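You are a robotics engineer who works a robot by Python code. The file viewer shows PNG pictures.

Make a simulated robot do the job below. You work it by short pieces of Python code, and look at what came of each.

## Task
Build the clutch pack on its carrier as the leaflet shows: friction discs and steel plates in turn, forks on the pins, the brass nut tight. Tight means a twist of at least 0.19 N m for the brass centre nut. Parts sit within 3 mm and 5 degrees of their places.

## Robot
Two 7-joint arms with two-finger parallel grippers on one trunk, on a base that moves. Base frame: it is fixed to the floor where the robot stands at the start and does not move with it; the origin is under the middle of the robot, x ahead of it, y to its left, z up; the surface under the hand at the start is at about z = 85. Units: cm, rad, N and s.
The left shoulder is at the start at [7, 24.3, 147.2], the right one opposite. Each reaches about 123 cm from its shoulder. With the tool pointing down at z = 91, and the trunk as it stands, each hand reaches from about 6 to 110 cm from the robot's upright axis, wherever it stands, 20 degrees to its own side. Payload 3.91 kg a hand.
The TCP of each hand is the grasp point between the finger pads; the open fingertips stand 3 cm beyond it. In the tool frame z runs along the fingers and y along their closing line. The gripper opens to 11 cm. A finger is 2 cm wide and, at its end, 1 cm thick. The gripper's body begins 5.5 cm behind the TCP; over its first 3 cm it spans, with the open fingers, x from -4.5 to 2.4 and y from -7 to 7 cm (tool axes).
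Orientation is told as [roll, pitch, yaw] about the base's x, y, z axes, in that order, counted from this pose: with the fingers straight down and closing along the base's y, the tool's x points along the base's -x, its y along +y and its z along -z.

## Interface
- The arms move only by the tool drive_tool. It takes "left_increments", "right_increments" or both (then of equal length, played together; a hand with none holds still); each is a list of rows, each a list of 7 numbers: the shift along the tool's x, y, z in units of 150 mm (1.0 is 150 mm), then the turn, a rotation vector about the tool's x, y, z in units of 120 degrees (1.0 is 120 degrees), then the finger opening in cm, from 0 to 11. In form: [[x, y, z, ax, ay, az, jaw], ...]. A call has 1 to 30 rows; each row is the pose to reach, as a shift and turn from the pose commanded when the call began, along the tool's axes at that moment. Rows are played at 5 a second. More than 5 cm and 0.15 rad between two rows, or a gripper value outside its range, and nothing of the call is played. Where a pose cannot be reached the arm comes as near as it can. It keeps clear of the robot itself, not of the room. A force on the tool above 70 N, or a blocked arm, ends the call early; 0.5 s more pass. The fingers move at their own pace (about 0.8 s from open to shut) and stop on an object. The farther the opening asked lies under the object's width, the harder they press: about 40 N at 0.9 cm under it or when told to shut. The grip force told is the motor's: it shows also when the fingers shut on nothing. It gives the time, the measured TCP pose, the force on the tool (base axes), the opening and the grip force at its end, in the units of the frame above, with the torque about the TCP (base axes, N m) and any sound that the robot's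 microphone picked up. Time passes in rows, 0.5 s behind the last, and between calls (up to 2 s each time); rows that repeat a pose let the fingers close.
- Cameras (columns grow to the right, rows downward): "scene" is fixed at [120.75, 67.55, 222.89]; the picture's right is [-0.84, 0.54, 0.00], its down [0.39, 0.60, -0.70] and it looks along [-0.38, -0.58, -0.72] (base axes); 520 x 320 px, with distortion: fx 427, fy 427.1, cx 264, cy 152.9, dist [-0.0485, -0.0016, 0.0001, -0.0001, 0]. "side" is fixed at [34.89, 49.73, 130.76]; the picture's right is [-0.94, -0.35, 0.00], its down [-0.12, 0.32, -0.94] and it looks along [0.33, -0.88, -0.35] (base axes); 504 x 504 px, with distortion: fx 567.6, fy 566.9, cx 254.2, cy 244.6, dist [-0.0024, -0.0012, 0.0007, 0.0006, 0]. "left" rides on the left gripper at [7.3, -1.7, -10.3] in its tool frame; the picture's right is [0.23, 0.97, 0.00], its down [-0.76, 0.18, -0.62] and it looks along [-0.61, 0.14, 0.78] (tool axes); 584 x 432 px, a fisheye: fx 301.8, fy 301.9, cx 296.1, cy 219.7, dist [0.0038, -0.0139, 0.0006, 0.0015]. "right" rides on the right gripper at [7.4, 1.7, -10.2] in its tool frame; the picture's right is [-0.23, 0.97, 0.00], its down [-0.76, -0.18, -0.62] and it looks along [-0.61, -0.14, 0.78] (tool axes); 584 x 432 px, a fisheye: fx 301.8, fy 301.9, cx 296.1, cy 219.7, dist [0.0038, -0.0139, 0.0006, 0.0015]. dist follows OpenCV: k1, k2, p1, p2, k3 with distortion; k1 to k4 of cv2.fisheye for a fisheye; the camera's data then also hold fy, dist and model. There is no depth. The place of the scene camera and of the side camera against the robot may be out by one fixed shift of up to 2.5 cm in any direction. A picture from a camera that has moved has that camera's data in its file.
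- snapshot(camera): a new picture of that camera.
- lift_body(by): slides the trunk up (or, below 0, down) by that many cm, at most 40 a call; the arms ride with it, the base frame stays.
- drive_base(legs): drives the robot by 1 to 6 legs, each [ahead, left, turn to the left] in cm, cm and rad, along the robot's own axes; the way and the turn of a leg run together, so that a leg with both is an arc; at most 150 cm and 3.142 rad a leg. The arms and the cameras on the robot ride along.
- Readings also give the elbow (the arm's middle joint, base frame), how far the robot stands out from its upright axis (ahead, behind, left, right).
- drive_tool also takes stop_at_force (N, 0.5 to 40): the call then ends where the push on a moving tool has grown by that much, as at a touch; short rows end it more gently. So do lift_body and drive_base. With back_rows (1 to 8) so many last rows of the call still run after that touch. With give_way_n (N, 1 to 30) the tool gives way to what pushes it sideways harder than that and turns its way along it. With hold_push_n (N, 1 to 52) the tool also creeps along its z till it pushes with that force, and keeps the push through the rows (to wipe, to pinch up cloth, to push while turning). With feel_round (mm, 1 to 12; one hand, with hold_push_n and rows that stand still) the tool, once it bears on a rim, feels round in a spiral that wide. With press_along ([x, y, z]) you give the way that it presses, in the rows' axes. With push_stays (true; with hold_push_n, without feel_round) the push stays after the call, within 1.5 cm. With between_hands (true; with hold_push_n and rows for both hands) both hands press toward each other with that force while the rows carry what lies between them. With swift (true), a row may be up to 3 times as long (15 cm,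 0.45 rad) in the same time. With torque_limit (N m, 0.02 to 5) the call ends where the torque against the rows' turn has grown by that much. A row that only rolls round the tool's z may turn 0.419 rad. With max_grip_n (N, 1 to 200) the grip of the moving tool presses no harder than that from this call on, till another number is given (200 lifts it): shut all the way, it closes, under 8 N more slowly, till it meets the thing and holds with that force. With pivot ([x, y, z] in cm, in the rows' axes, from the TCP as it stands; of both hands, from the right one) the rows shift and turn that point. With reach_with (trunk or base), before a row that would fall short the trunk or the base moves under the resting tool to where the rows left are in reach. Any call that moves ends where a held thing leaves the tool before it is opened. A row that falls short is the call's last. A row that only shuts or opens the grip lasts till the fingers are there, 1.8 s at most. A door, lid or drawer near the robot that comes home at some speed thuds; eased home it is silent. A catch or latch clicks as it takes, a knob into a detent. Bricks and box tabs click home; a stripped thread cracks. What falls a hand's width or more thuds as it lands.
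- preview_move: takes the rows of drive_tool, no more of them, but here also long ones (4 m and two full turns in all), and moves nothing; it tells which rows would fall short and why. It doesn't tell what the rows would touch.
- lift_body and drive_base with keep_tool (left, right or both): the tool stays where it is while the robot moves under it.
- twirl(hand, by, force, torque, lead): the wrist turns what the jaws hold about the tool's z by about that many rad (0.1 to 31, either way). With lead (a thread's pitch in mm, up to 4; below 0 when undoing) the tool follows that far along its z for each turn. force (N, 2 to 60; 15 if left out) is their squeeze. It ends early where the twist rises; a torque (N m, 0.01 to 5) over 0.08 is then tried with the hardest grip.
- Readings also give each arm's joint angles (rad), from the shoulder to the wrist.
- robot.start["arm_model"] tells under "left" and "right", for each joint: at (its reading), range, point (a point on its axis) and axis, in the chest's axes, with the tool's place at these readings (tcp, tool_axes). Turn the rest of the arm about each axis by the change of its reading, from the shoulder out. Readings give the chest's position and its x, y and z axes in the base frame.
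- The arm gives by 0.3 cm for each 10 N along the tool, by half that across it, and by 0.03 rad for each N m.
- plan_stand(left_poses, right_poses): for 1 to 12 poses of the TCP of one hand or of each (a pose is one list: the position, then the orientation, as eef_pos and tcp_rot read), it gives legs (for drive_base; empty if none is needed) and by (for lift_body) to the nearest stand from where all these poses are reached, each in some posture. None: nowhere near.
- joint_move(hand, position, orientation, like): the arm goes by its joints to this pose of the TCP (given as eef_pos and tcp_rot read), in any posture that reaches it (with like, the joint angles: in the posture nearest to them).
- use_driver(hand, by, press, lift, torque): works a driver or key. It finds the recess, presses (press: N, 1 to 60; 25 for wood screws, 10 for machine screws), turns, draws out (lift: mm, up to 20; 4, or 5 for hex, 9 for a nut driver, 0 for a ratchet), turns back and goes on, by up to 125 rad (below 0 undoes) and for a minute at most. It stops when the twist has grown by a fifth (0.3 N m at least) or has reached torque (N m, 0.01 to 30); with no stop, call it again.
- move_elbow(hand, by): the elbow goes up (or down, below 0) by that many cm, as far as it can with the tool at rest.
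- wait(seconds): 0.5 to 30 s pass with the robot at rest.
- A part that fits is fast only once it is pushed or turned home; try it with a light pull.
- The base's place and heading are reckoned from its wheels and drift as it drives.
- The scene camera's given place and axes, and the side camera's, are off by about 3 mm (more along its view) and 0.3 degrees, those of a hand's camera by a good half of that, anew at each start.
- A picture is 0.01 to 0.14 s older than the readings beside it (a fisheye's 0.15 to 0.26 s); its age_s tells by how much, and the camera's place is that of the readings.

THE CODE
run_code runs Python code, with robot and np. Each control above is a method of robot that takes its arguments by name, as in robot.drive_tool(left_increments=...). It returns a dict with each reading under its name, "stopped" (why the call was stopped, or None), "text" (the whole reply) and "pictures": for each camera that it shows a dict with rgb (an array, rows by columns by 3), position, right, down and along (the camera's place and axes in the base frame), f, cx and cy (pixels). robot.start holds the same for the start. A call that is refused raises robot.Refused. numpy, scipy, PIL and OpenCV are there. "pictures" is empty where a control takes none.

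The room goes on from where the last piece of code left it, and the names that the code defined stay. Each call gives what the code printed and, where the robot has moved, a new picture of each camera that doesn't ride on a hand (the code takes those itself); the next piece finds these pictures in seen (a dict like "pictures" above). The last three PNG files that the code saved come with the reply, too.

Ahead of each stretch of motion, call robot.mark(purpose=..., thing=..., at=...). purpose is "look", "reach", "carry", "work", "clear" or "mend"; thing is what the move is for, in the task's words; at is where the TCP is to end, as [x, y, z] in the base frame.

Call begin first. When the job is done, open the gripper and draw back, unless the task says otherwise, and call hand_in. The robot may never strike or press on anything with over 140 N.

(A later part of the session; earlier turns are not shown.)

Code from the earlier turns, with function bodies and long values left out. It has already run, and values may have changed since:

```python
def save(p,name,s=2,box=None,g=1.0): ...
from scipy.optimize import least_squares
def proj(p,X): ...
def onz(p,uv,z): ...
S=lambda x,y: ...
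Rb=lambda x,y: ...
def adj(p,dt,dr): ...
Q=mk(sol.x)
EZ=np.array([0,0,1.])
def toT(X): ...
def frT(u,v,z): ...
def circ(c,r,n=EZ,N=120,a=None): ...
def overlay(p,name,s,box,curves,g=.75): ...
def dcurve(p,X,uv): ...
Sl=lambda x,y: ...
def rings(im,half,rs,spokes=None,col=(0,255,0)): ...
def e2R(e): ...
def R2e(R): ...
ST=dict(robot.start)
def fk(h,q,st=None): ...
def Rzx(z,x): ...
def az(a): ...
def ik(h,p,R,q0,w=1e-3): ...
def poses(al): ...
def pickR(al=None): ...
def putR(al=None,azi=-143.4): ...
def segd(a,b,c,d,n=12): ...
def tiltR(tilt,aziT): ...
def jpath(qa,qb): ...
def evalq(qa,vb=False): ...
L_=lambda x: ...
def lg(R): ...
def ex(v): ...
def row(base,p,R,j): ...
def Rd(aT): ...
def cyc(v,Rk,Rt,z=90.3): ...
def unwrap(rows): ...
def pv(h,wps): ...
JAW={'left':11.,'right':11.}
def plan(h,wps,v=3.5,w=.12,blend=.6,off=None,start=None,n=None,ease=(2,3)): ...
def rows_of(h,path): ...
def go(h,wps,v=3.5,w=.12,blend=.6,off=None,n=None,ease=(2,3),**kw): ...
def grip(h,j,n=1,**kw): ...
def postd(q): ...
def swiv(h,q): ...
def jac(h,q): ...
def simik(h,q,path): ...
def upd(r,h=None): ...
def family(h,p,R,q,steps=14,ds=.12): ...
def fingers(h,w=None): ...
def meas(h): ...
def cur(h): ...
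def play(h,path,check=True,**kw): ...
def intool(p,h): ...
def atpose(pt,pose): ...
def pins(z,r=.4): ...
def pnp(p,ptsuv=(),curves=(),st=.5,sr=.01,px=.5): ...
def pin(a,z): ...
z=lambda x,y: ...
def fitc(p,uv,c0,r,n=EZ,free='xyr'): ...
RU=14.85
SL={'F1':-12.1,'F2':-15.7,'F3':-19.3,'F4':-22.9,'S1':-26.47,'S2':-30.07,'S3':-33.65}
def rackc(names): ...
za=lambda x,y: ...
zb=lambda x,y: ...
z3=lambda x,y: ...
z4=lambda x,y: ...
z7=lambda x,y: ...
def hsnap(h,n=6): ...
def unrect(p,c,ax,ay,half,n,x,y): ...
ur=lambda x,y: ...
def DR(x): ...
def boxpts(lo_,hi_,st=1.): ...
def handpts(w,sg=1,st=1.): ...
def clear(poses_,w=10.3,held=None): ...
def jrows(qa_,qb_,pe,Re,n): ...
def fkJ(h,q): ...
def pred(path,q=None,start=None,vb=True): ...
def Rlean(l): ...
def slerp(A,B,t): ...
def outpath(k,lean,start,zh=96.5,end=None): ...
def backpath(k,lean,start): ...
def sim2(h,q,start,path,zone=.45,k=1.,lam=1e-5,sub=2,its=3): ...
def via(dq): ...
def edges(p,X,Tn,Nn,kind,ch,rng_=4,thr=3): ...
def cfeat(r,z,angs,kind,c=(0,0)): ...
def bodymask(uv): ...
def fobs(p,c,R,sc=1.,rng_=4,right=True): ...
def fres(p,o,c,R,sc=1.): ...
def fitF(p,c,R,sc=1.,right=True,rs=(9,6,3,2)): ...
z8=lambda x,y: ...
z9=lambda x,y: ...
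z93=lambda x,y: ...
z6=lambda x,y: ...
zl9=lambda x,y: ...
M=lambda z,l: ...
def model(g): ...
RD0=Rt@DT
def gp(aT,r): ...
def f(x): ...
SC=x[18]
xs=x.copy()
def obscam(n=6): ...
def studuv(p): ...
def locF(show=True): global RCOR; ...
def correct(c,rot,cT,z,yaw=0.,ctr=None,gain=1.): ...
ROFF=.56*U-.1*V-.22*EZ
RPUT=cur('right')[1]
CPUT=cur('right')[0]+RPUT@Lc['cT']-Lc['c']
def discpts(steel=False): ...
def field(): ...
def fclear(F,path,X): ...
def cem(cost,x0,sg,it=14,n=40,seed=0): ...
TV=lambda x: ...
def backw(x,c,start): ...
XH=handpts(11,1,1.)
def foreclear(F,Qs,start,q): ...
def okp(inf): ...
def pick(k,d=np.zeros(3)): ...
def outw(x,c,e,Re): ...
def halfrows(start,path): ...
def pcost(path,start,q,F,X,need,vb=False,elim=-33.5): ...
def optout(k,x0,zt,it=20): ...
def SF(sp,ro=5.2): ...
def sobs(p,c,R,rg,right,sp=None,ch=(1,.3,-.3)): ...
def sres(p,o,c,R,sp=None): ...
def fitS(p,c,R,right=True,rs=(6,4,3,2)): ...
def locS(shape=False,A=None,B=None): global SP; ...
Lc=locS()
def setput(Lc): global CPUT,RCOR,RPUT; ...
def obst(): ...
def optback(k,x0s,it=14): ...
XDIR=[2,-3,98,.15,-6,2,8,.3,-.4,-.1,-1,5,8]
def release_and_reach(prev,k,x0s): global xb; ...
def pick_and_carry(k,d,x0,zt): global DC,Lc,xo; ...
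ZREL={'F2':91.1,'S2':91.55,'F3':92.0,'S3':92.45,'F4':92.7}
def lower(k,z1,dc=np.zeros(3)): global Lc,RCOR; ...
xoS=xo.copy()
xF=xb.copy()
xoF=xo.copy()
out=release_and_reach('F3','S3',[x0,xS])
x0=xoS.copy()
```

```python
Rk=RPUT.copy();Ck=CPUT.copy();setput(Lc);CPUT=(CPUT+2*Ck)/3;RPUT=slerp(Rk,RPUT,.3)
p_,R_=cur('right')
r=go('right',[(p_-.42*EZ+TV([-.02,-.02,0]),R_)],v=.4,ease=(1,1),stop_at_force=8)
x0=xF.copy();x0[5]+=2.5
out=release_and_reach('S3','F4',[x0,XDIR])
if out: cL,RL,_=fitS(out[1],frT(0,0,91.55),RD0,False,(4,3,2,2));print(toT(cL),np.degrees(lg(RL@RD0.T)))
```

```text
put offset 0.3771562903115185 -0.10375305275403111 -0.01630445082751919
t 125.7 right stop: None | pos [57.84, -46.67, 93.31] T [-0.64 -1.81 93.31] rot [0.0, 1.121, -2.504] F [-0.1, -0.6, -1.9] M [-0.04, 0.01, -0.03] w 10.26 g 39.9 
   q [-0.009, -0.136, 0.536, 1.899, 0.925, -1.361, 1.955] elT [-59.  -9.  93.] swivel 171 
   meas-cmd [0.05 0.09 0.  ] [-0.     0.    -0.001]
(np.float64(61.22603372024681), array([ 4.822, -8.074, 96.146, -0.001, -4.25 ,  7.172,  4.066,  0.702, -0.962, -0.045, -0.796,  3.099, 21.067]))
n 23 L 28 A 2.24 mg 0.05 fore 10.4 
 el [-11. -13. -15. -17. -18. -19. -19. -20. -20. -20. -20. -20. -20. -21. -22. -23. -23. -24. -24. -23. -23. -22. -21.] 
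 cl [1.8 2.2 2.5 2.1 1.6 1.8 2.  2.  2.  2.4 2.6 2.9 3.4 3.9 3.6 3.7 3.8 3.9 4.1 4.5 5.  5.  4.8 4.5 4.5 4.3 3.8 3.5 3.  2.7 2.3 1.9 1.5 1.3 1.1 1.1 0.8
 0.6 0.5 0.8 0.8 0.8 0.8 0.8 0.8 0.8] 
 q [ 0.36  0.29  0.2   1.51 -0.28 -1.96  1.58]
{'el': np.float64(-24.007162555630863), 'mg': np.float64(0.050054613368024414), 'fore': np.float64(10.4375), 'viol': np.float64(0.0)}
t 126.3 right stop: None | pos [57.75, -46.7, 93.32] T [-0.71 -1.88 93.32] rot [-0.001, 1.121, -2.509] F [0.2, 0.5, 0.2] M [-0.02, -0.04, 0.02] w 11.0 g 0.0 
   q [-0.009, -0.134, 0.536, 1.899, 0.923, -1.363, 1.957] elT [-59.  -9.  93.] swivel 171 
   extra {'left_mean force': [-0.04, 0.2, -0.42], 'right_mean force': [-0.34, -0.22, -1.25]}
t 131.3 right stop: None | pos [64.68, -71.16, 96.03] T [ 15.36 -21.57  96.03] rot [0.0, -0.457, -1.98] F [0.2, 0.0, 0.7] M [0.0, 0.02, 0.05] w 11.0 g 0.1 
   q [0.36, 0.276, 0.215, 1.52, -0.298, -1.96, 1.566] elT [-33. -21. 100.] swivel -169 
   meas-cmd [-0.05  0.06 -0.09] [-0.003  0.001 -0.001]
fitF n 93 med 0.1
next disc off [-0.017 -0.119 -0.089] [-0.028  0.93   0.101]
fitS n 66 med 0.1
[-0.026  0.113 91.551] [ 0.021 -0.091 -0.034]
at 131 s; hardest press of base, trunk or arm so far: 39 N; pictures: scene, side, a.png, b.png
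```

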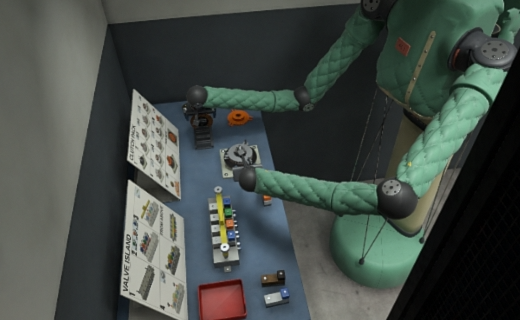

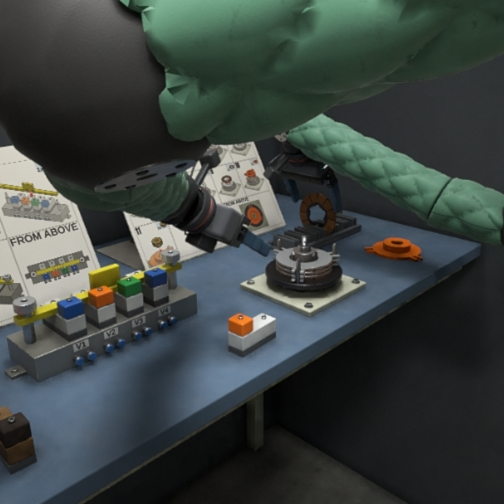

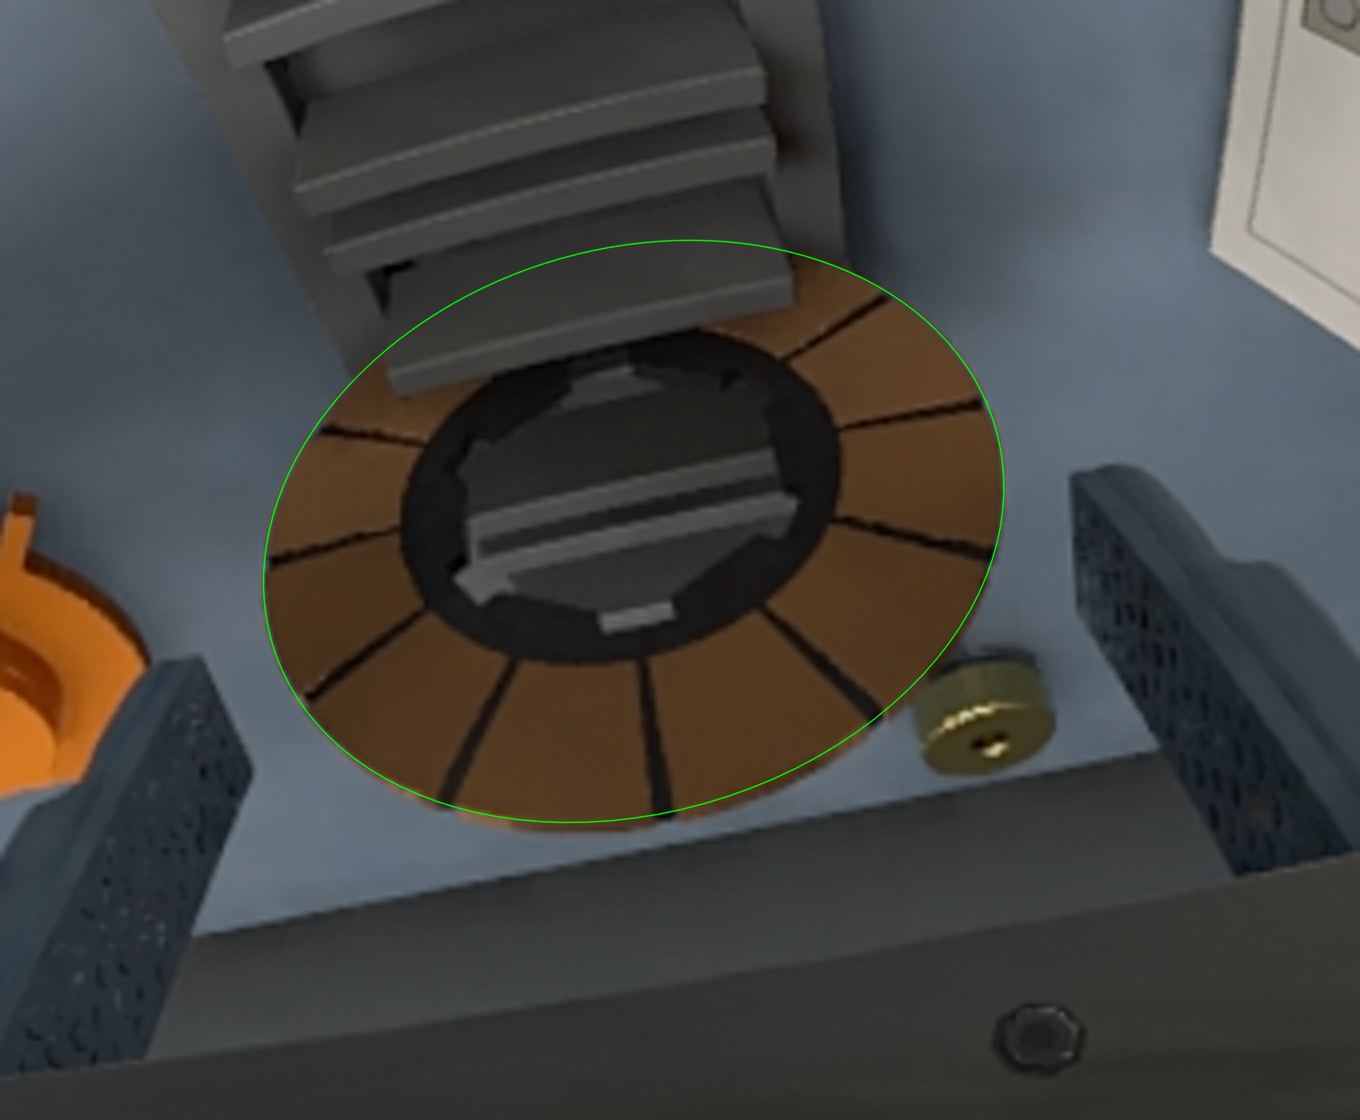

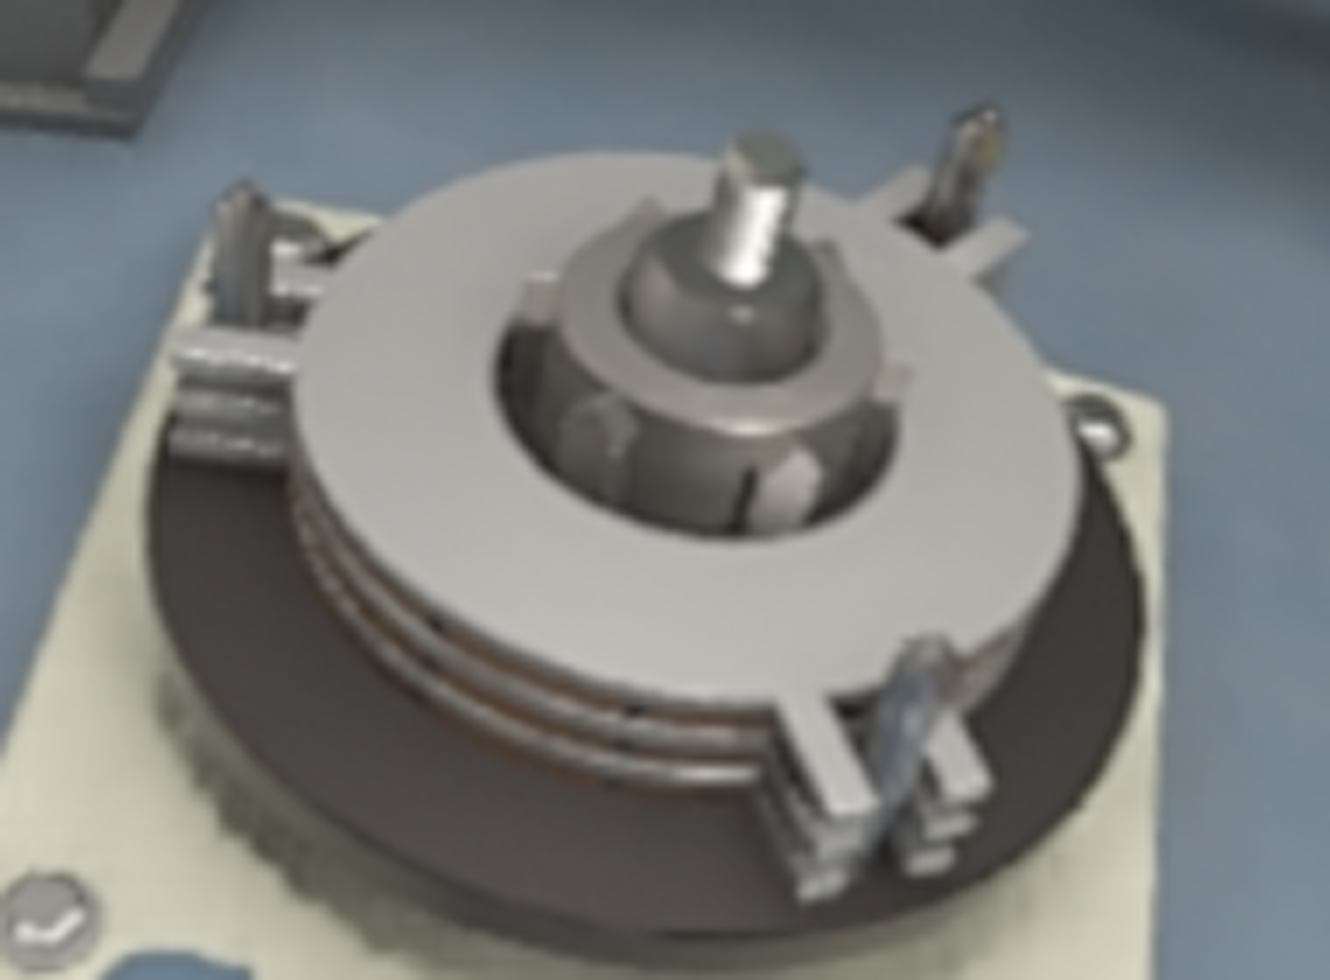

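```python
AF4=out[0];ZREL['F4']=92.55
x0=xoF.copy();x0[5]+=2
pick_and_carry('F4',TV([-.03,.03,.08]),x0,94.1)
```

```text
elbow v [-21. -20. -19. -19. -18.] margin 0.06 q2min 0.21 end [ 0.36  0.21  0.28  1.48 -0.38 -1.89  1.52]
t 132.9 right stop: None | pos [64.56, -71.15, 93.25] T [ 15.25 -21.61  93.25] rot [0.004, -0.453, -1.983] F [0.4, 0.2, -0.1] M [0.0, 0.01, 0.02] w 11.0 g 0.0 
   q [0.346, 0.264, 0.218, 1.485, -0.302, -1.911, 1.583] elT [-34. -21.  99.] swivel -169 
   meas-cmd [-0.13 -0.01  0.05] [-0.001 -0.004 -0.002]
t 133.4 right stop: None | pos [64.6, -71.2, 93.22] T [ 15.3  -21.64  93.22] rot [0.002, -0.453, -1.981] F [-1.6, 0.3, -0.5] M [0.01, 0.02, -0.05] w 10.22 g 39.6 
   q [0.346, 0.264, 0.218, 1.484, -0.302, -1.911, 1.581] elT [-34. -21.  99.] swivel -169 
   extra {'left_mean force': [-0.19, 0.15, -0.1], 'right_mean force': [-0.24, -0.09, -0.08]}
(np.float64(58.88329467720341), array([ 3.047, -2.214, 99.92 , -0.008, -7.563, 12.293,  6.128,  0.545, -0.473, -0.166, -1.68 ,  4.312,  1.424]))
n 21 L 33 A 1.75 mg 0.05 fore 11.1 
 el [-20. -20. -19. -17. -14. -11.  -9.  -7.  -5.  -4.  -4.  -4.  -4.  -4.  -4.  -4.  -4.  -5.  -6.  -7.  -9.] 
 cl [0.2 0.  0.2 0.2 0.2 1.  1.5 2.  2.  2.3 2.5 2.8 3.1 3.5 3.9 4.2 4.8 4.9 4.7 4.4 3.9 3.8 3.7 3.2 2.9 2.5 2.3 2.1 2.2 2.3 2.6 2.9 3.  3.2 2.5 2.  1.9
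 1.8 1.5 0.9 0.8 0.6] 
 q [ 0.   -0.15  0.55  1.94  0.9  -1.4   1.98]
{'el': np.float64(-20.376292690977646), 'mg': np.float64(0.051850094954790205), 'fore': np.float64(11.109607696533203), 'viol': np.float64(0.0)}
t 138.0 right stop: None | pos [57.94, -46.62, 95.32] T [-0.57 -1.73 95.32] rot [0.002, 1.124, -2.503] F [-0.1, -0.3, -2.0] M [0.01, 0.0, 0.0] w 10.22 g 39.9 
   q [-0.007, -0.122, 0.524, 1.929, 0.923, -1.372, 1.995] elT [-58. -10.  93.] swivel 172 
   meas-cmd [0.07 0.17 0.13] [ 0.004 -0.003 -0.004]
fitF n 114 med 0.09
fitF n 110 med 0.09
in tool [-0.026  0.017  2.444] [0.324 0.067 0.077] | pred [ 0.117  0.14  94.155] left [ 0.085  0.147 94.543] stud r 0.39 e 0.14 shift [0.128 0.606 0.06  0.542]
DISC top [ 0.092  0.173 94.566] rot [0.105 0.036 0.097] rcor [-0.309  0.22   0.392  0.006  0.    -0.   ]
at 138 s; hardest press of base, trunk or arm so far: 39 N; pictures: scene, side, a.png, b.png
```

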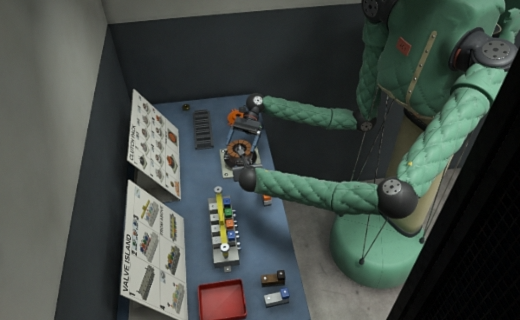

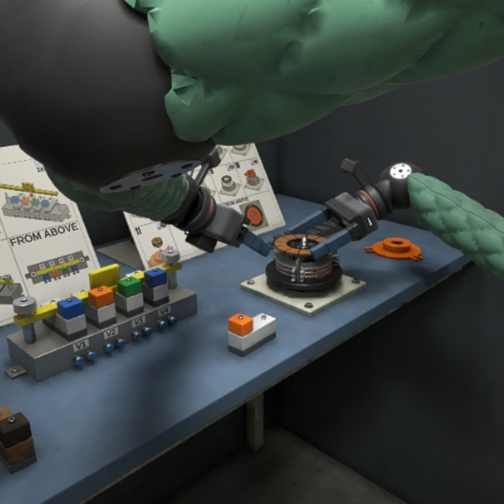

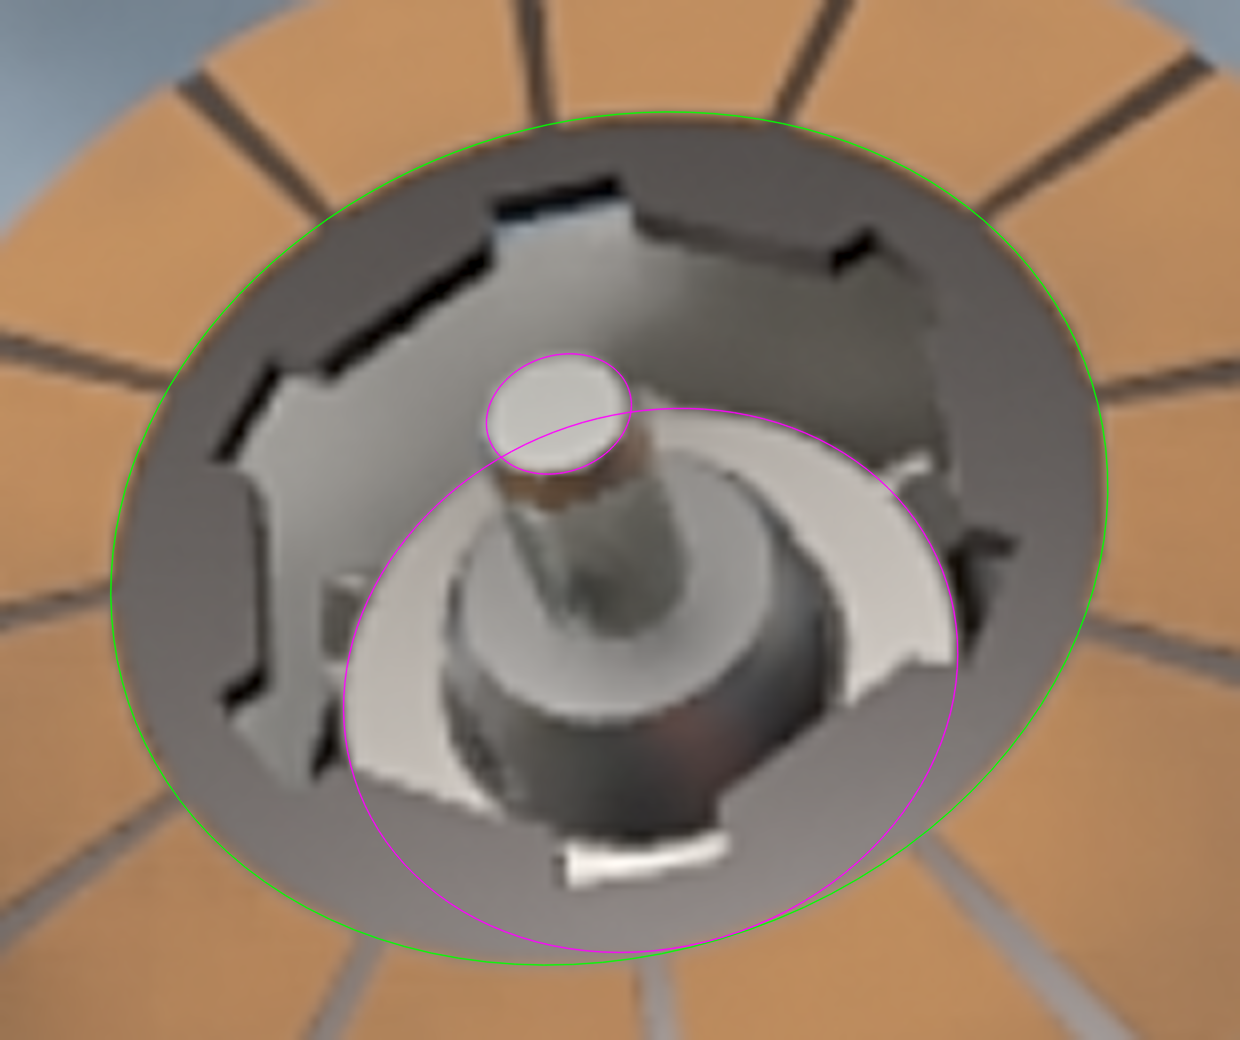

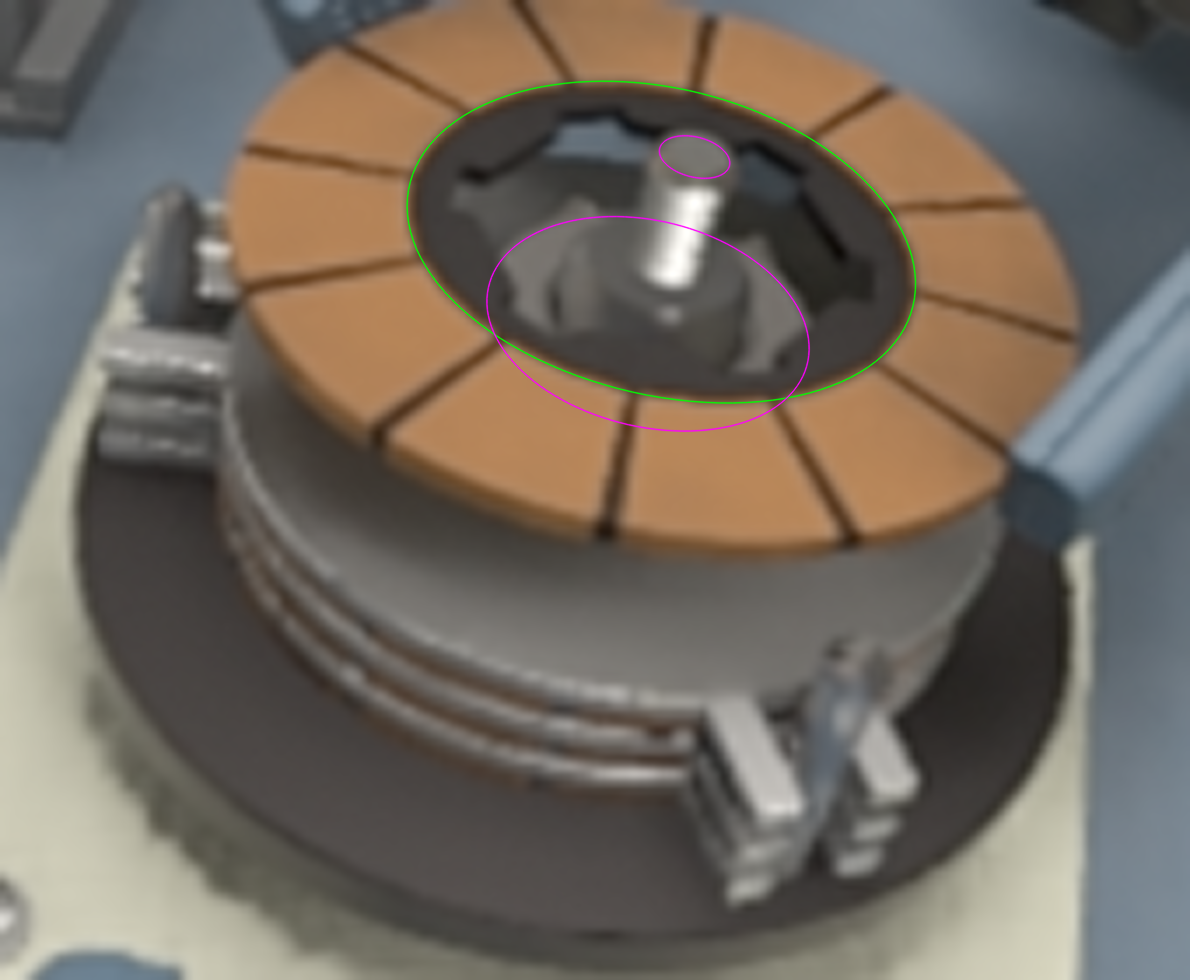

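```python
ZREL['F4']=92.75
lower('F4',94.0)
```

```text
t 139.4 right stop: None | pos [57.78, -46.81, 93.6] T [-0.64 -1.97 93.6 ] rot [0.001, 1.124, -2.503] F [0.0, -0.1, 1.6] M [0.03, -0.06, -0.04] w 10.22 g 40.1 
   q [-0.016, -0.122, 0.527, 1.902, 0.937, -1.356, 1.963] elT [-59. -10.  93.] swivel 172 
   meas-cmd [0.1  0.08 0.19] [ 0.005 -0.002 -0.003]
fitF n 112 med 0.09
fitF n 113 med 0.09
in tool [-0.027  0.016  2.446] [0.333 0.038 0.085] | pred [-0.005  0.007 92.806] left [-0.03  -0.02  92.636] stud r 0.42 e 0.15 shift [0.22  0.256 0.131 0.195]
DISC top [-0.031 -0.037 92.623] rot [-0.006 -0.008  0.143] rcor [-0.355  0.211  0.207  0.004 -0.    -0.   ]
at 139 s; hardest press of base, trunk or arm so far: 39 N; pictures: scene, side, a.png, b.png
```

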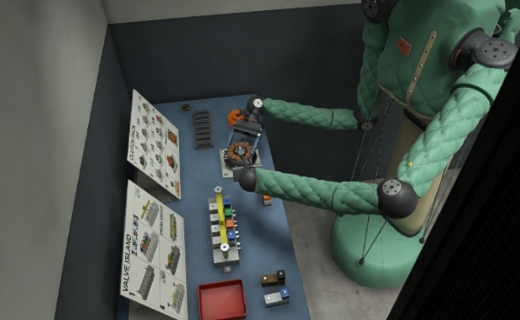

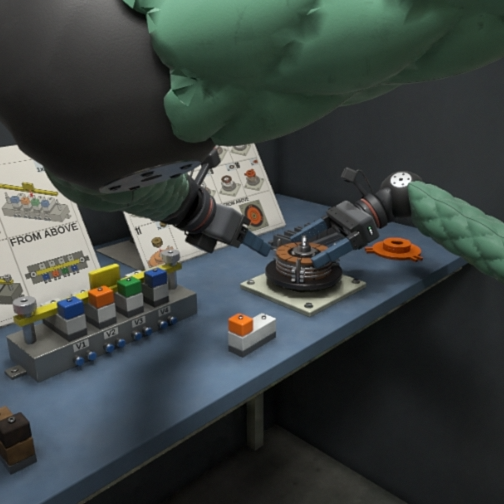

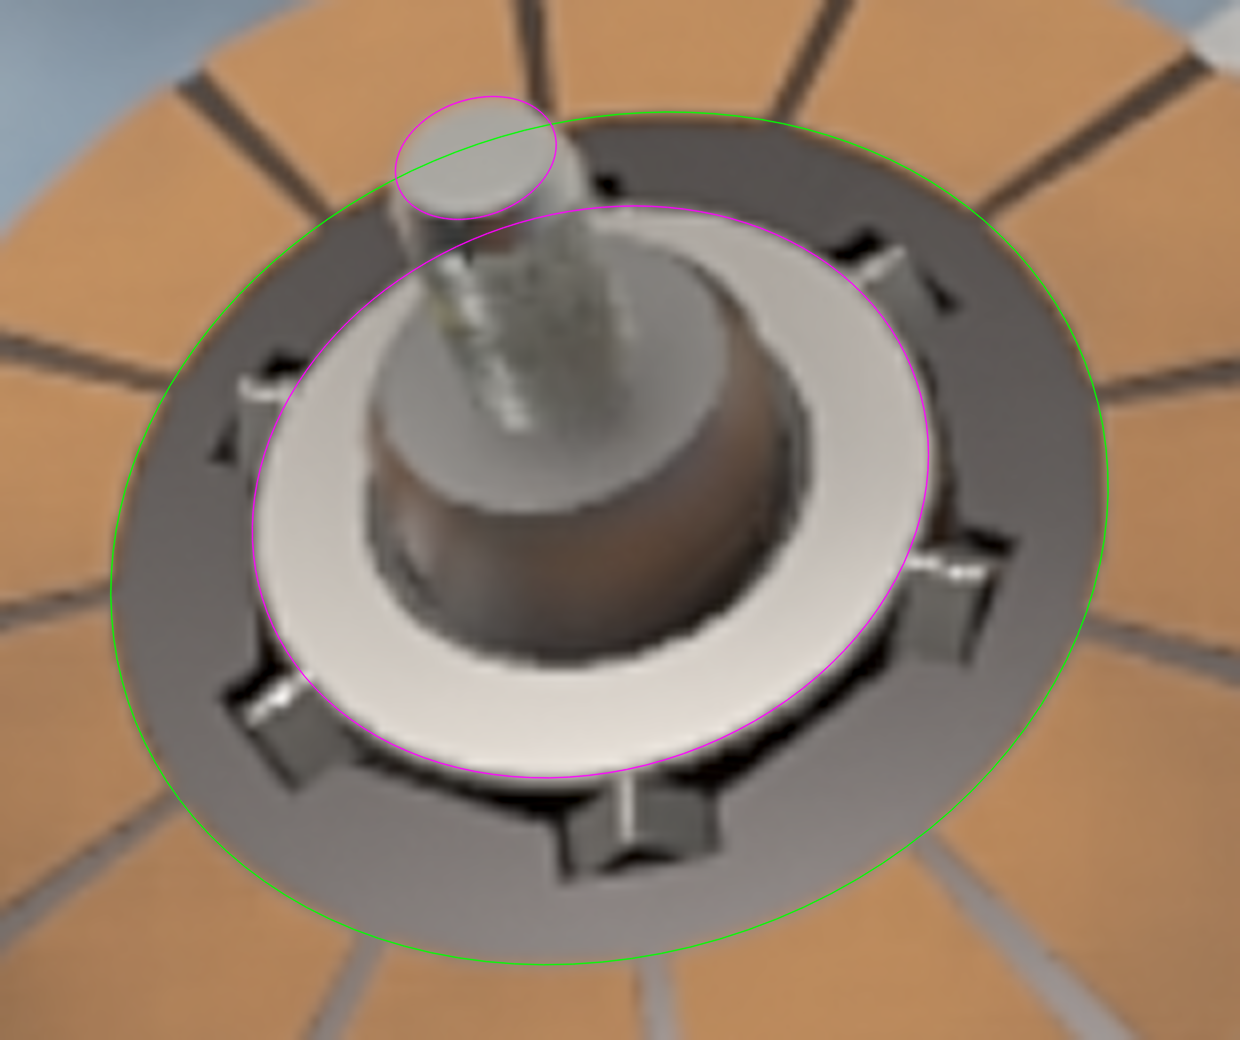

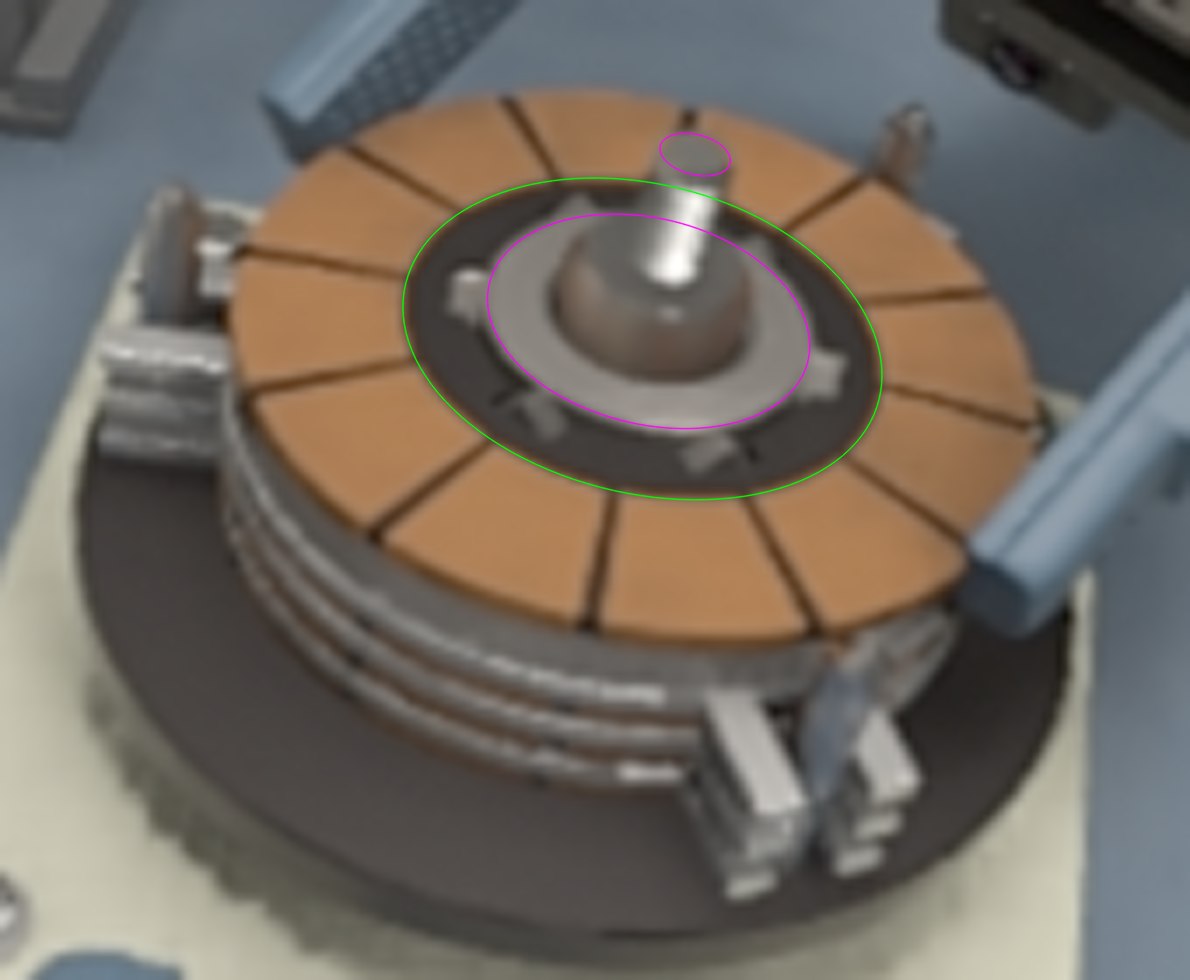

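```python
setput(Lc)
Qr=adj(Q['right'],xs[43:46],xs[46:49]);Qs_=adj(Q['side'],xs[49:52],xs[52:55])
ob={'boss':[(Qr,M(Rb,[(526,20),(545,95),(600,143),(660,156),(735,130),(785,70),(795,15)])),(Qs_,M(S,[(919,467),(945,445),(1003,435),(1065,446),(1088,466),(1060,489),(1000,497),(945,488)]))],
    'fl':[(Qr,M(Rb,[(440,10),(480,150),(560,220),(660,243),(850,150),(890,70),(896,10)])),(Qs_,M(S,[(853,497),(880,470),(1120,480),(1149,515)]))],
    'hole':[(Qr,M(Rb,[(601,30),(658,85),(716,28),(618,68),(700,68)])),(Qs_,M(S,[(966,462),(1039,465)]))]}
tips=[(Qr,Rb(369,48),0,-1),(Qr,Rb(378,106),0,1),(Qr,Rb(804,270),1,-1),(Qr,Rb(860,238),1,1),(Qs_,S(808,497),1,-1),(Qs_,S(814,513),1,1),(Qs_,S(1120,565),2,-1),(Qs_,S(1153,555),2,1)]
def f(x):
    cx,cy,zb,zf,rb,rf,rh,ph=x;r=[]
    for k,(z_,r_) in dict(boss=(zb,rb),fl=(zf,rf),hole=(zb,rh)).items(): r+=[dcurve(p,circ(frT(cx,cy,z_),r_),uv) for p,uv in ob[k]]
    for p,uv,i,s_ in tips:
        a=ph+120*i-23.4;r.append(proj(p,frT(cx,cy,zf)+6.83*az(a)+.77*s_*az(a+90))-uv)
    return np.concatenate(r)
s=least_squares(f,[-2.5,-29,87.4,85.7,2.8,5.2,1.2,-75],loss='soft_l1');print(s.x,np.abs(s.fun).max());OR=s.x.copy()
print('rack seen by Qr vs right-hand frame',toT(onz(Qr,Rb(604,958),98)+onz(Qr,Rb(615,890),98))/1 if False else toT((onz(Qr,Rb(604,958),98)+onz(Qr,Rb(615,890),98))/2),toT(frT(RU,SL['S1'],98)+ROFF))
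start=cur('right');q=ST['right_joint angles'];OG=np.array([0,0,2.])
dl=(-OR[7])%120
for be in (1e-3,20,31):
  for a1 in (225,240,255,270,285):
    for D in (dl,dl-120):
        R1=tiltR(be,a1);R2=tiltR(be,a1+D);co=frT(OR[0],OR[1],87)
        pa=plan('right',[(frT(-1,-2,98),start[1]),(co+6*EZ,R1),(co,R1),(co+4*EZ,R1),(frT(0,-6,100),R2),(frT(0,0,99),R2),(frT(0,0,94),R2)],off=OG)
        Qs,el,mg=pred(pa,vb=False)
        if mg.min()>.08 and el[:,1].min()>-37: print(round(be),a1,round(a1+D),'n',len(pa),'el %.0f'%el[:,1].min(),'mg %.2f'%mg.min(),'q2min %.2f'%min(x[1] for x in Qs),'hand v %.1f'%min(toT(XH@x[1].T+x[0])[:,1].min() for x in pa),Qs[-1].round(2))
```

```text
put offset 0.4259306464427386 -0.094194942724253 -0.24204646356061232
[ -2.486 -29.21   86.933  85.519   2.993   5.233   1.279 -75.384] 1.0200128331537712
rack seen by Qr vs right-hand frame [ 14.938 -26.703  98.   ] [ 15.41 -26.57  97.78]
31 240 195 n 26 el -36 mg 0.13 q2min -0.25 hand v -44.8 [ 0.06 -0.25  0.35  2.05 -0.11 -1.48  2.85]
at 139 s; hardest press of base, trunk or arm so far: 39 N; pictures: none, as the robot has not moved
```

```python
for be in (15,31,42):
  for a1,D in [(a,dl) for a in (195,205,215,225)]+[(a,dl-120) for a in (235,245,255)]:
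        R1=tiltR(be,a1);R2=tiltR(be,a1+D);co=frT(OR[0],OR[1],87)
        pa=plan('right',[(frT(-1,-2,97),start[1]),(co+6*EZ,R1),(co,R1),(co+4*EZ,R1),(frT(0,-6,100),R2),(frT(0,0,99),R2),(frT(0,0,94),R2)],off=OG)
        Qs,el,mg=pred(pa,vb=False)
        print(round(be),a1,round(a1+D),'n',len(pa),'el %.0f'%el[:,1].min(),'mg %.2f'%mg.min(),'q2min %.2f'%min(x[1] for x in Qs),'hand v %.1f'%min(toT(XH@x[1].T+x[0])[:,1].min() for x in pa),Qs[-1].round(2))
```

```text
15 195 270 n 31 el -36 mg 0.10 q2min -0.10 hand v -37.0 [ 0.16  0.55 -0.17  1.88  0.79 -1.71  2.34]
15 205 280 n 30 el -41 mg 0.18 q2min -0.10 hand v -37.6 [ 0.2   0.65 -0.29  1.86  0.92 -1.65  2.24]
15 215 290 n 29 el -44 mg 0.25 q2min -0.10 hand v -37.9 [ 0.25  0.71 -0.37  1.84  0.99 -1.63  2.11]
15 225 300 n 29 el -46 mg 0.26 q2min -0.10 hand v -38.8 [ 0.29  0.75 -0.43  1.82  1.05 -1.63  1.96]
15 235 190 n 25 el -40 mg 0.02 q2min -0.28 hand v -39.4 [ 0.18 -0.28  0.38  1.98 -0.28 -1.76  2.88]
15 245 200 n 25 el -42 mg 0.02 q2min -0.17 hand v -39.7 [ 0.15 -0.17  0.31  1.98 -0.13 -1.8   2.83]
15 255 210 n 25 el -45 mg 0.03 q2min -0.10 hand v -39.7 [ 0.12 -0.04  0.23  1.97  0.03 -1.82  2.8 ]
31 195 270 n 29 el -34 mg 0.23 q2min -0.10 hand v -37.8 [ 0.07  0.44  0.02  1.87  0.93 -1.62  2.18]
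31 205 280 n 29 el -37 mg 0.25 q2min -0.10 hand v -39.2 [ 0.11  0.54 -0.07  1.83  1.06 -1.61  2.07]
31 215 290 n 29 el -40 mg 0.25 q2min -0.10 hand v -41.3 [ 0.16  0.61 -0.16  1.78  1.16 -1.61  1.95]
31 225 300 n 29 el -42 mg 0.24 q2min -0.10 hand v -43.0 [ 0.22  0.67 -0.26  1.74  1.25 -1.63  1.83]
31 235 190 n 25 el -34 mg 0.10 q2min -0.30 hand v -44.3 [ 0.07 -0.3   0.37  2.05 -0.19 -1.46  2.89]
31 245 200 n 25 el -37 mg 0.16 q2min -0.21 hand v -45.2 [ 0.05 -0.21  0.33  2.05 -0.04 -1.5   2.8 ]
31 255 210 n 25 el -41 mg 0.19 q2min -0.10 hand v -45.5 [ 0.03 -0.1   0.29  2.04  0.12 -1.54  2.73]
42 195 270 n 29 el -32 mg 0.30 q2min -0.10 hand v -38.2 [ 0.04  0.37  0.12  1.84  1.06 -1.57  2.07]
42 205 280 n 29 el -35 mg 0.28 q2min -0.10 hand v -40.7 [ 0.08  0.46  0.04  1.78  1.18 -1.59  1.97]
42 215 290 n 29 el -38 mg 0.25 q2min -0.10 hand v -43.3 [ 0.13  0.55 -0.06  1.73  1.29 -1.61  1.86]
42 225 300 n 29 el -40 mg 0.23 q2min -0.10 hand v -45.5 [ 0.2   0.63 -0.18  1.68  1.39 -1.63  1.74]
42 235 190 n 25 el -31 mg 0.08 q2min -0.32 hand v -47.1 [-0.   -0.32  0.36  2.08 -0.12 -1.22  2.87]
42 245 200 n 25 el -34 mg 0.18 q2min -0.22 hand v -48.3 [-0.03 -0.22  0.33  2.08  0.05 -1.28  2.78]
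42 255 210 n 25 el -38 mg 0.28 q2min -0.12 hand v -48.9 [-0.04 -0.12  0.31  2.07  0.22 -1.32  2.69]
at 139 s; hardest press of base, trunk or arm so far: 39 N; pictures: none, as the robot has not moved
```

```python
NUT=frT(22.45,-39.75,87.2)
def chain(a1,D,be=31,an=250,lean=25,aend=215):
    R1=tiltR(be,a1);R2=tiltR(be,a1+D);co=frT(OR[0]+.45,OR[1],87);Rn=tiltR(1e-3,an);Re=tiltR(1e-3,aend)
    return [[(frT(-1,-2,97),start[1]),(co+6*EZ,R1),(co,R1)],[(co+4*EZ,R1),(frT(0,-6,100),R2),(frT(0,0,99),R2),(frT(0,0,94),R2)],
            [(frT(0,-1,99),R2),(frT(14,-25,97),tiltR(lean,210)),(NUT+5*EZ,Rn),(NUT-.5*EZ,Rn)],[(NUT+5*EZ,Rn),(frT(6,-6,99.5),Re),(frT(.4,0,98.5),Re),(frT(.4,0,97.4),Re)]]
for a1,D in ((195,dl),(240,dl-120)):
  for aend in (215,250):
    q=ST['right_joint angles'];st_=start;print(a1,aend);allw=[]
    for seg in chain(a1,D,aend=aend):
        pa=plan('right',seg,off=OG,start=st_[:2]);Qs,el,mg=pred(pa,q,st_,False);q=Qs[-1];st_=pa[-1];allw+=[(x[0]-x[1]@OG,x[1]) for x in seg]
        print('  n',len(pa),'el %.0f..%.0f'%(el[:,1].min(),el[-1,1]),'mg %.2f'%mg.min(),q.round(2))
    Qs,el,mg=pred([st_]*60,q,st_,False);print('  rest',el[::10,1].round(0),Qs[-1].round(2));pv('right',allw+[allw[-1]]*10)
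```

```text
195 215
  n 14 el -20..-18 mg 0.30 [-0.08 -0.01  0.72  1.96  0.34 -1.43  2.61]
  n 18 el -34..-34 mg 0.23 [ 0.07  0.44  0.02  1.87  0.93 -1.62  2.18]
  n 22 el -43..-42 mg 0.25 [ 0.37  0.75 -0.    1.09  0.69 -1.56  2.01]
  n 18 el -44..-19 mg 0.00 [ 0.22  0.2   0.02  1.9   0.23 -2.01  2.99]
  rest [-17.  -5.  -4.  -3.  -3.  -3.] [ 0.27 -0.12  0.28  1.9  -0.17 -2.01  2.6 ]
right hand would fall short: row 13, 14, 15, 16, 17, 18, 19, 20, 21, 22, 23, 24, 25 (row 13: joint 6, 7 at its end (1 is at the shoulder); short by 2.5 cm and 0.035 rad; another posture of the arm reaches the last pose; with reach_with the robot looks for a place from which the rows are in reach)
195 250
  n 14 el -20..-18 mg 0.30 [-0.08 -0.01  0.72  1.96  0.34 -1.43  2.61]
  n 18 el -34..-34 mg 0.23 [ 0.07  0.44  0.02  1.87  0.93 -1.62  2.18]
  n 22 el -43..-42 mg 0.25 [ 0.37  0.75 -0.    1.09  0.69 -1.56  2.01]
  n 18 el -44..-38 mg 0.13 [ 0.31  0.64 -0.38  1.9   0.74 -1.88  2.85]
  rest [-38. -37. -37. -37. -37. -37.] [ 0.3   0.62 -0.36  1.9   0.72 -1.89  2.83]
every row is in reach
240 215
  n 14 el -35..-35 mg 0.30 [-0.18  0.32  0.58  1.82  0.86 -1.55  2.1 ]
  n 14 el -35..-1 mg 0.13 [ 0.06 -0.25  0.35  2.05 -0.11 -1.48  2.85]
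  n 21 el -37..-37 mg 0.15 [ 0.39  0.61  0.23  1.09  0.45 -1.64  1.88]
  n 18 el -38..-19 mg 0.00 [ 0.22  0.2   0.02  1.9   0.23 -2.01  2.99]
  rest [-17.  -5.  -4.  -3.  -3.  -3.] [ 0.27 -0.12  0.28  1.9  -0.17 -2.01  2.6 ]
right hand would fall short: row 13, 14, 15, 16, 17, 18, 19, 20, 21, 22, 23, 24, 25 (row 13: joint 6, 7 at its end (1 is at the shoulder); short by 2.5 cm and 0.035 rad; another posture of the arm reaches the last pose; with reach_with the robot looks for a place from which the rows are in reach)
240 250
  n 14 el -35..-35 mg 0.30 [-0.18  0.32  0.58  1.82  0.86 -1.55  2.1 ]
  n 14 el -35..-1 mg 0.13 [ 0.06 -0.25  0.35  2.05 -0.11 -1.48  2.85]
  n 21 el -37..-37 mg 0.15 [ 0.39  0.61  0.23  1.09  0.45 -1.64  1.88]
  n 18 el -38..-34 mg 0.03 [ 0.27  0.54 -0.28  1.9   0.64 -1.95  2.76]
  rest [-34. -36. -36. -37. -37. -37.] [ 0.3   0.62 -0.36  1.9   0.72 -1.89  2.83]
every row is in reach
at 139 s; hardest press of base, trunk or arm so far: 39 N; pictures: scene, side
```

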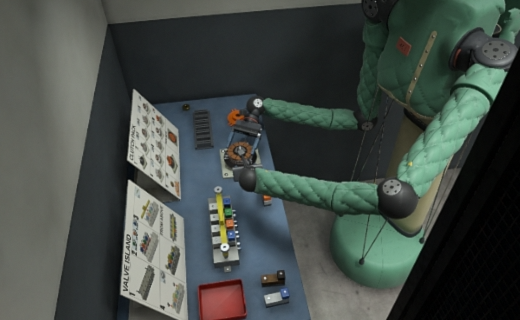

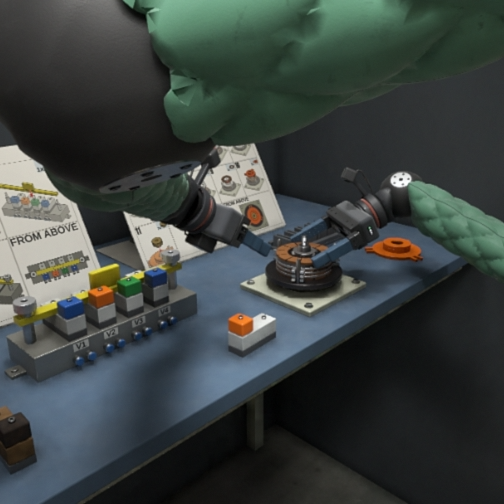

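```python
for a1,D in ((190,dl),(240,dl-120)):
  ch=chain(a1,D);q=ST['right_joint angles'];st_=start
  for seg in ch[:2]:
        pa=plan('right',seg,off=OG,start=st_[:2]);Qs,el,mg=pred(pa,q,st_,False);q=Qs[-1];st_=pa[-1]
  print(a1,q.round(2),el[-1])
  for lean,av,an,pv_ in ((35,190,240,(14,-15,96)),(45,190,240,(16,-15,96)),(45,170,240,(18,-20,95)),(45,170,225,(18,-20,95)),(31,195,235,(18,-20,95))):
        Rn=tiltR(1e-3,an);Rv=ex(np.cross(EZ,az(av-23.4))*np.radians(lean))@tiltR(1e-3,min(an,a1+D+10))
        pa=plan('right',[(frT(0,-1,99),st_[1]),(frT(*pv_),Rv),(NUT+5*EZ,Rn),(NUT-.5*EZ,Rn)],off=OG,start=st_[:2]);Qs,el,mg=pred(pa,q,st_,False)
        print('  ',lean,av,an,'n',len(pa),'el %.0f..%.0f'%(el[:,1].min(),el[-1,1]),'mg %.2f'%mg.min(),Qs[-1].round(2))
```

```text
190 [ 0.06  0.39  0.06  1.89  0.87 -1.62  2.22] [-45.153 -31.58   97.7  ]
   35 190 240 n 20 el -42..-41 mg 0.36 [ 0.37  0.71  0.05  1.09  0.64 -1.58  2.16]
   45 190 240 n 20 el -41..-40 mg 0.35 [ 0.37  0.7   0.08  1.09  0.61 -1.59  2.14]
   45 170 240 n 21 el -41..-40 mg 0.35 [ 0.37  0.69  0.09  1.09  0.6  -1.59  2.14]
   45 170 225 n 21 el -37..-37 mg 0.30 [ 0.38  0.62  0.21  1.09  0.47 -1.63  2.33]
   31 195 235 n 19 el -42..-41 mg 0.35 [ 0.37  0.71  0.06  1.09  0.63 -1.58  2.24]
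240 [ 0.06 -0.25  0.35  2.05 -0.11 -1.48  2.85] [-58.358  -1.468  95.001]
   35 190 240 n 19 el -34..-34 mg 0.15 [ 0.4   0.55  0.32  1.09  0.35 -1.66  2.  ]
   45 190 240 n 20 el -35..-35 mg 0.15 [ 0.4   0.58  0.28  1.09  0.4  -1.65  2.02]
   45 170 240 n 22 el -33..-33 mg 0.15 [ 0.41  0.53  0.35  1.09  0.31 -1.67  1.98]
   45 170 225 n 21 el -30..-30 mg 0.15 [ 0.44  0.47  0.45  1.09  0.2  -1.69  2.17]
   31 195 235 n 20 el -33..-33 mg 0.15 [ 0.42  0.52  0.37  1.09  0.3  -1.67  2.05]
at 139 s; hardest press of base, trunk or arm so far: 39 N; pictures: none, as the robot has not moved
```

```python
OG=np.array([-.12,0,2.2]);R1=tiltR(31,240);co=frT(OR[0]+.45,OR[1]+.05,86.85)
start=cur('right');s0=start[0]+start[1]@OG;JAW['right']=11.
path=plan('right',[(s0+2.3*EZ-1.2*az(36.6),start[1],11),(frT(-2,-9,97.3),slerp(start[1],R1,.4),10.5),(co+4.5*EZ,R1,8.2),(co+3*EZ,R1,8.2)],off=OG,ease=(2,3))
F=field();inf=pcost(path,start,ST['right_joint angles'],F,XH,lambda x:.4,True)
if okp(inf):
    robot.mark(purpose='clear',thing='fourth friction disc',at=L_(path[2][0]))
    grip('right',11)
    robot.mark(purpose='reach',thing='orange pressure plate',at=L_(co-R1@OG))
    r=play('right',path)
    AO=hsnap('right');B=obscam()
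    overlay(AO,'a.png',4,(140,50,480,290),[circ(co,3),circ(co,1.28),circ(co-1.4*EZ,5.2)]);save(B,'b.png',7,(200,0,390,140),.7)
    cL,RL,_=fitF(B,frT(0,0,92),RD0,SC,False,(4,3,2,2));print(toT(cL),np.degrees(lg(RL@RD0.T)))
```

```text
n 13 L 31 A 0.58 mg 0.30 fore 5.0 
 el [-12. -14. -16. -19. -22. -24. -26. -28. -31. -33. -34. -35. -36.] 
 cl [2.  2.4 2.9 3.1 3.7 4.5 4.1 4.5 4.6 5.2 5.5 6.2 7.2 8.2 7.9 7.4 6.4 5.5 4.7 4.2 3.8 3.8 3.5 2.9 2.7 2.5] 
 q [-0.18  0.33  0.59  1.87  0.87 -1.59  2.14]
at 139 s; hardest press of base, trunk or arm so far: 39 N; pictures: none, as the robot has not moved
```

```python
robot.mark(purpose='clear',thing='fourth friction disc',at=L_(path[2][0]))
grip('right',11)
robot.mark(purpose='reach',thing='orange pressure plate',at=L_(co-R1@OG))
r=play('right',path)
AO=hsnap('right');B=obscam()
overlay(AO,'a.png',4,(140,50,480,290),[circ(co,3),circ(co,1.28),circ(co-1.4*EZ,5.2)]);save(B,'b.png',7,(200,0,390,140),.7)
cL,RL,_=fitF(B,frT(0,0,92),RD0,SC,False,(4,3,2,2));print(toT(cL),np.degrees(lg(RL@RD0.T)))
```

```text
t 139.9 right stop: None | pos [57.72, -46.82, 93.42] T [-0.69 -2.   93.42] rot [0.005, 1.117, -2.5] F [0.8, 0.3, -0.3] M [0.03, -0.02, -0.01] w 11.05 g 0.1 
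   q [-0.016, -0.122, 0.525, 1.902, 0.929, -1.356, 1.965] elT [-59. -10.  93.] swivel 172 
   extra {'left_mean force': [-0.1, -0.3, -0.32], 'right_mean force': [0.16, -0.32, 1.17]}
t 142.8 right stop: None | pos [44.85, -71.86, 91.8] T [ -2.56 -30.09  91.8 ] rot [0.0, 0.545, -2.5] F [0.2, 0.2, -0.3] M [0.03, 0.02, -0.02] w 8.21 g 0.0 
   q [-0.117, 0.244, 0.656, 1.868, 0.787, -1.669, 2.058] elT [-56. -31.  95.] swivel -162 
   meas-cmd [-0.01 -0.04  0.  ] [ 0.002 -0.003  0.003]
fitF n 113 med 0.1
[-0.023  0.054 91.963] [-0.106  0.049  0.189]
at 143 s; hardest press of base, trunk or arm so far: 39 N; pictures: scene, side, a.png, b.png
```

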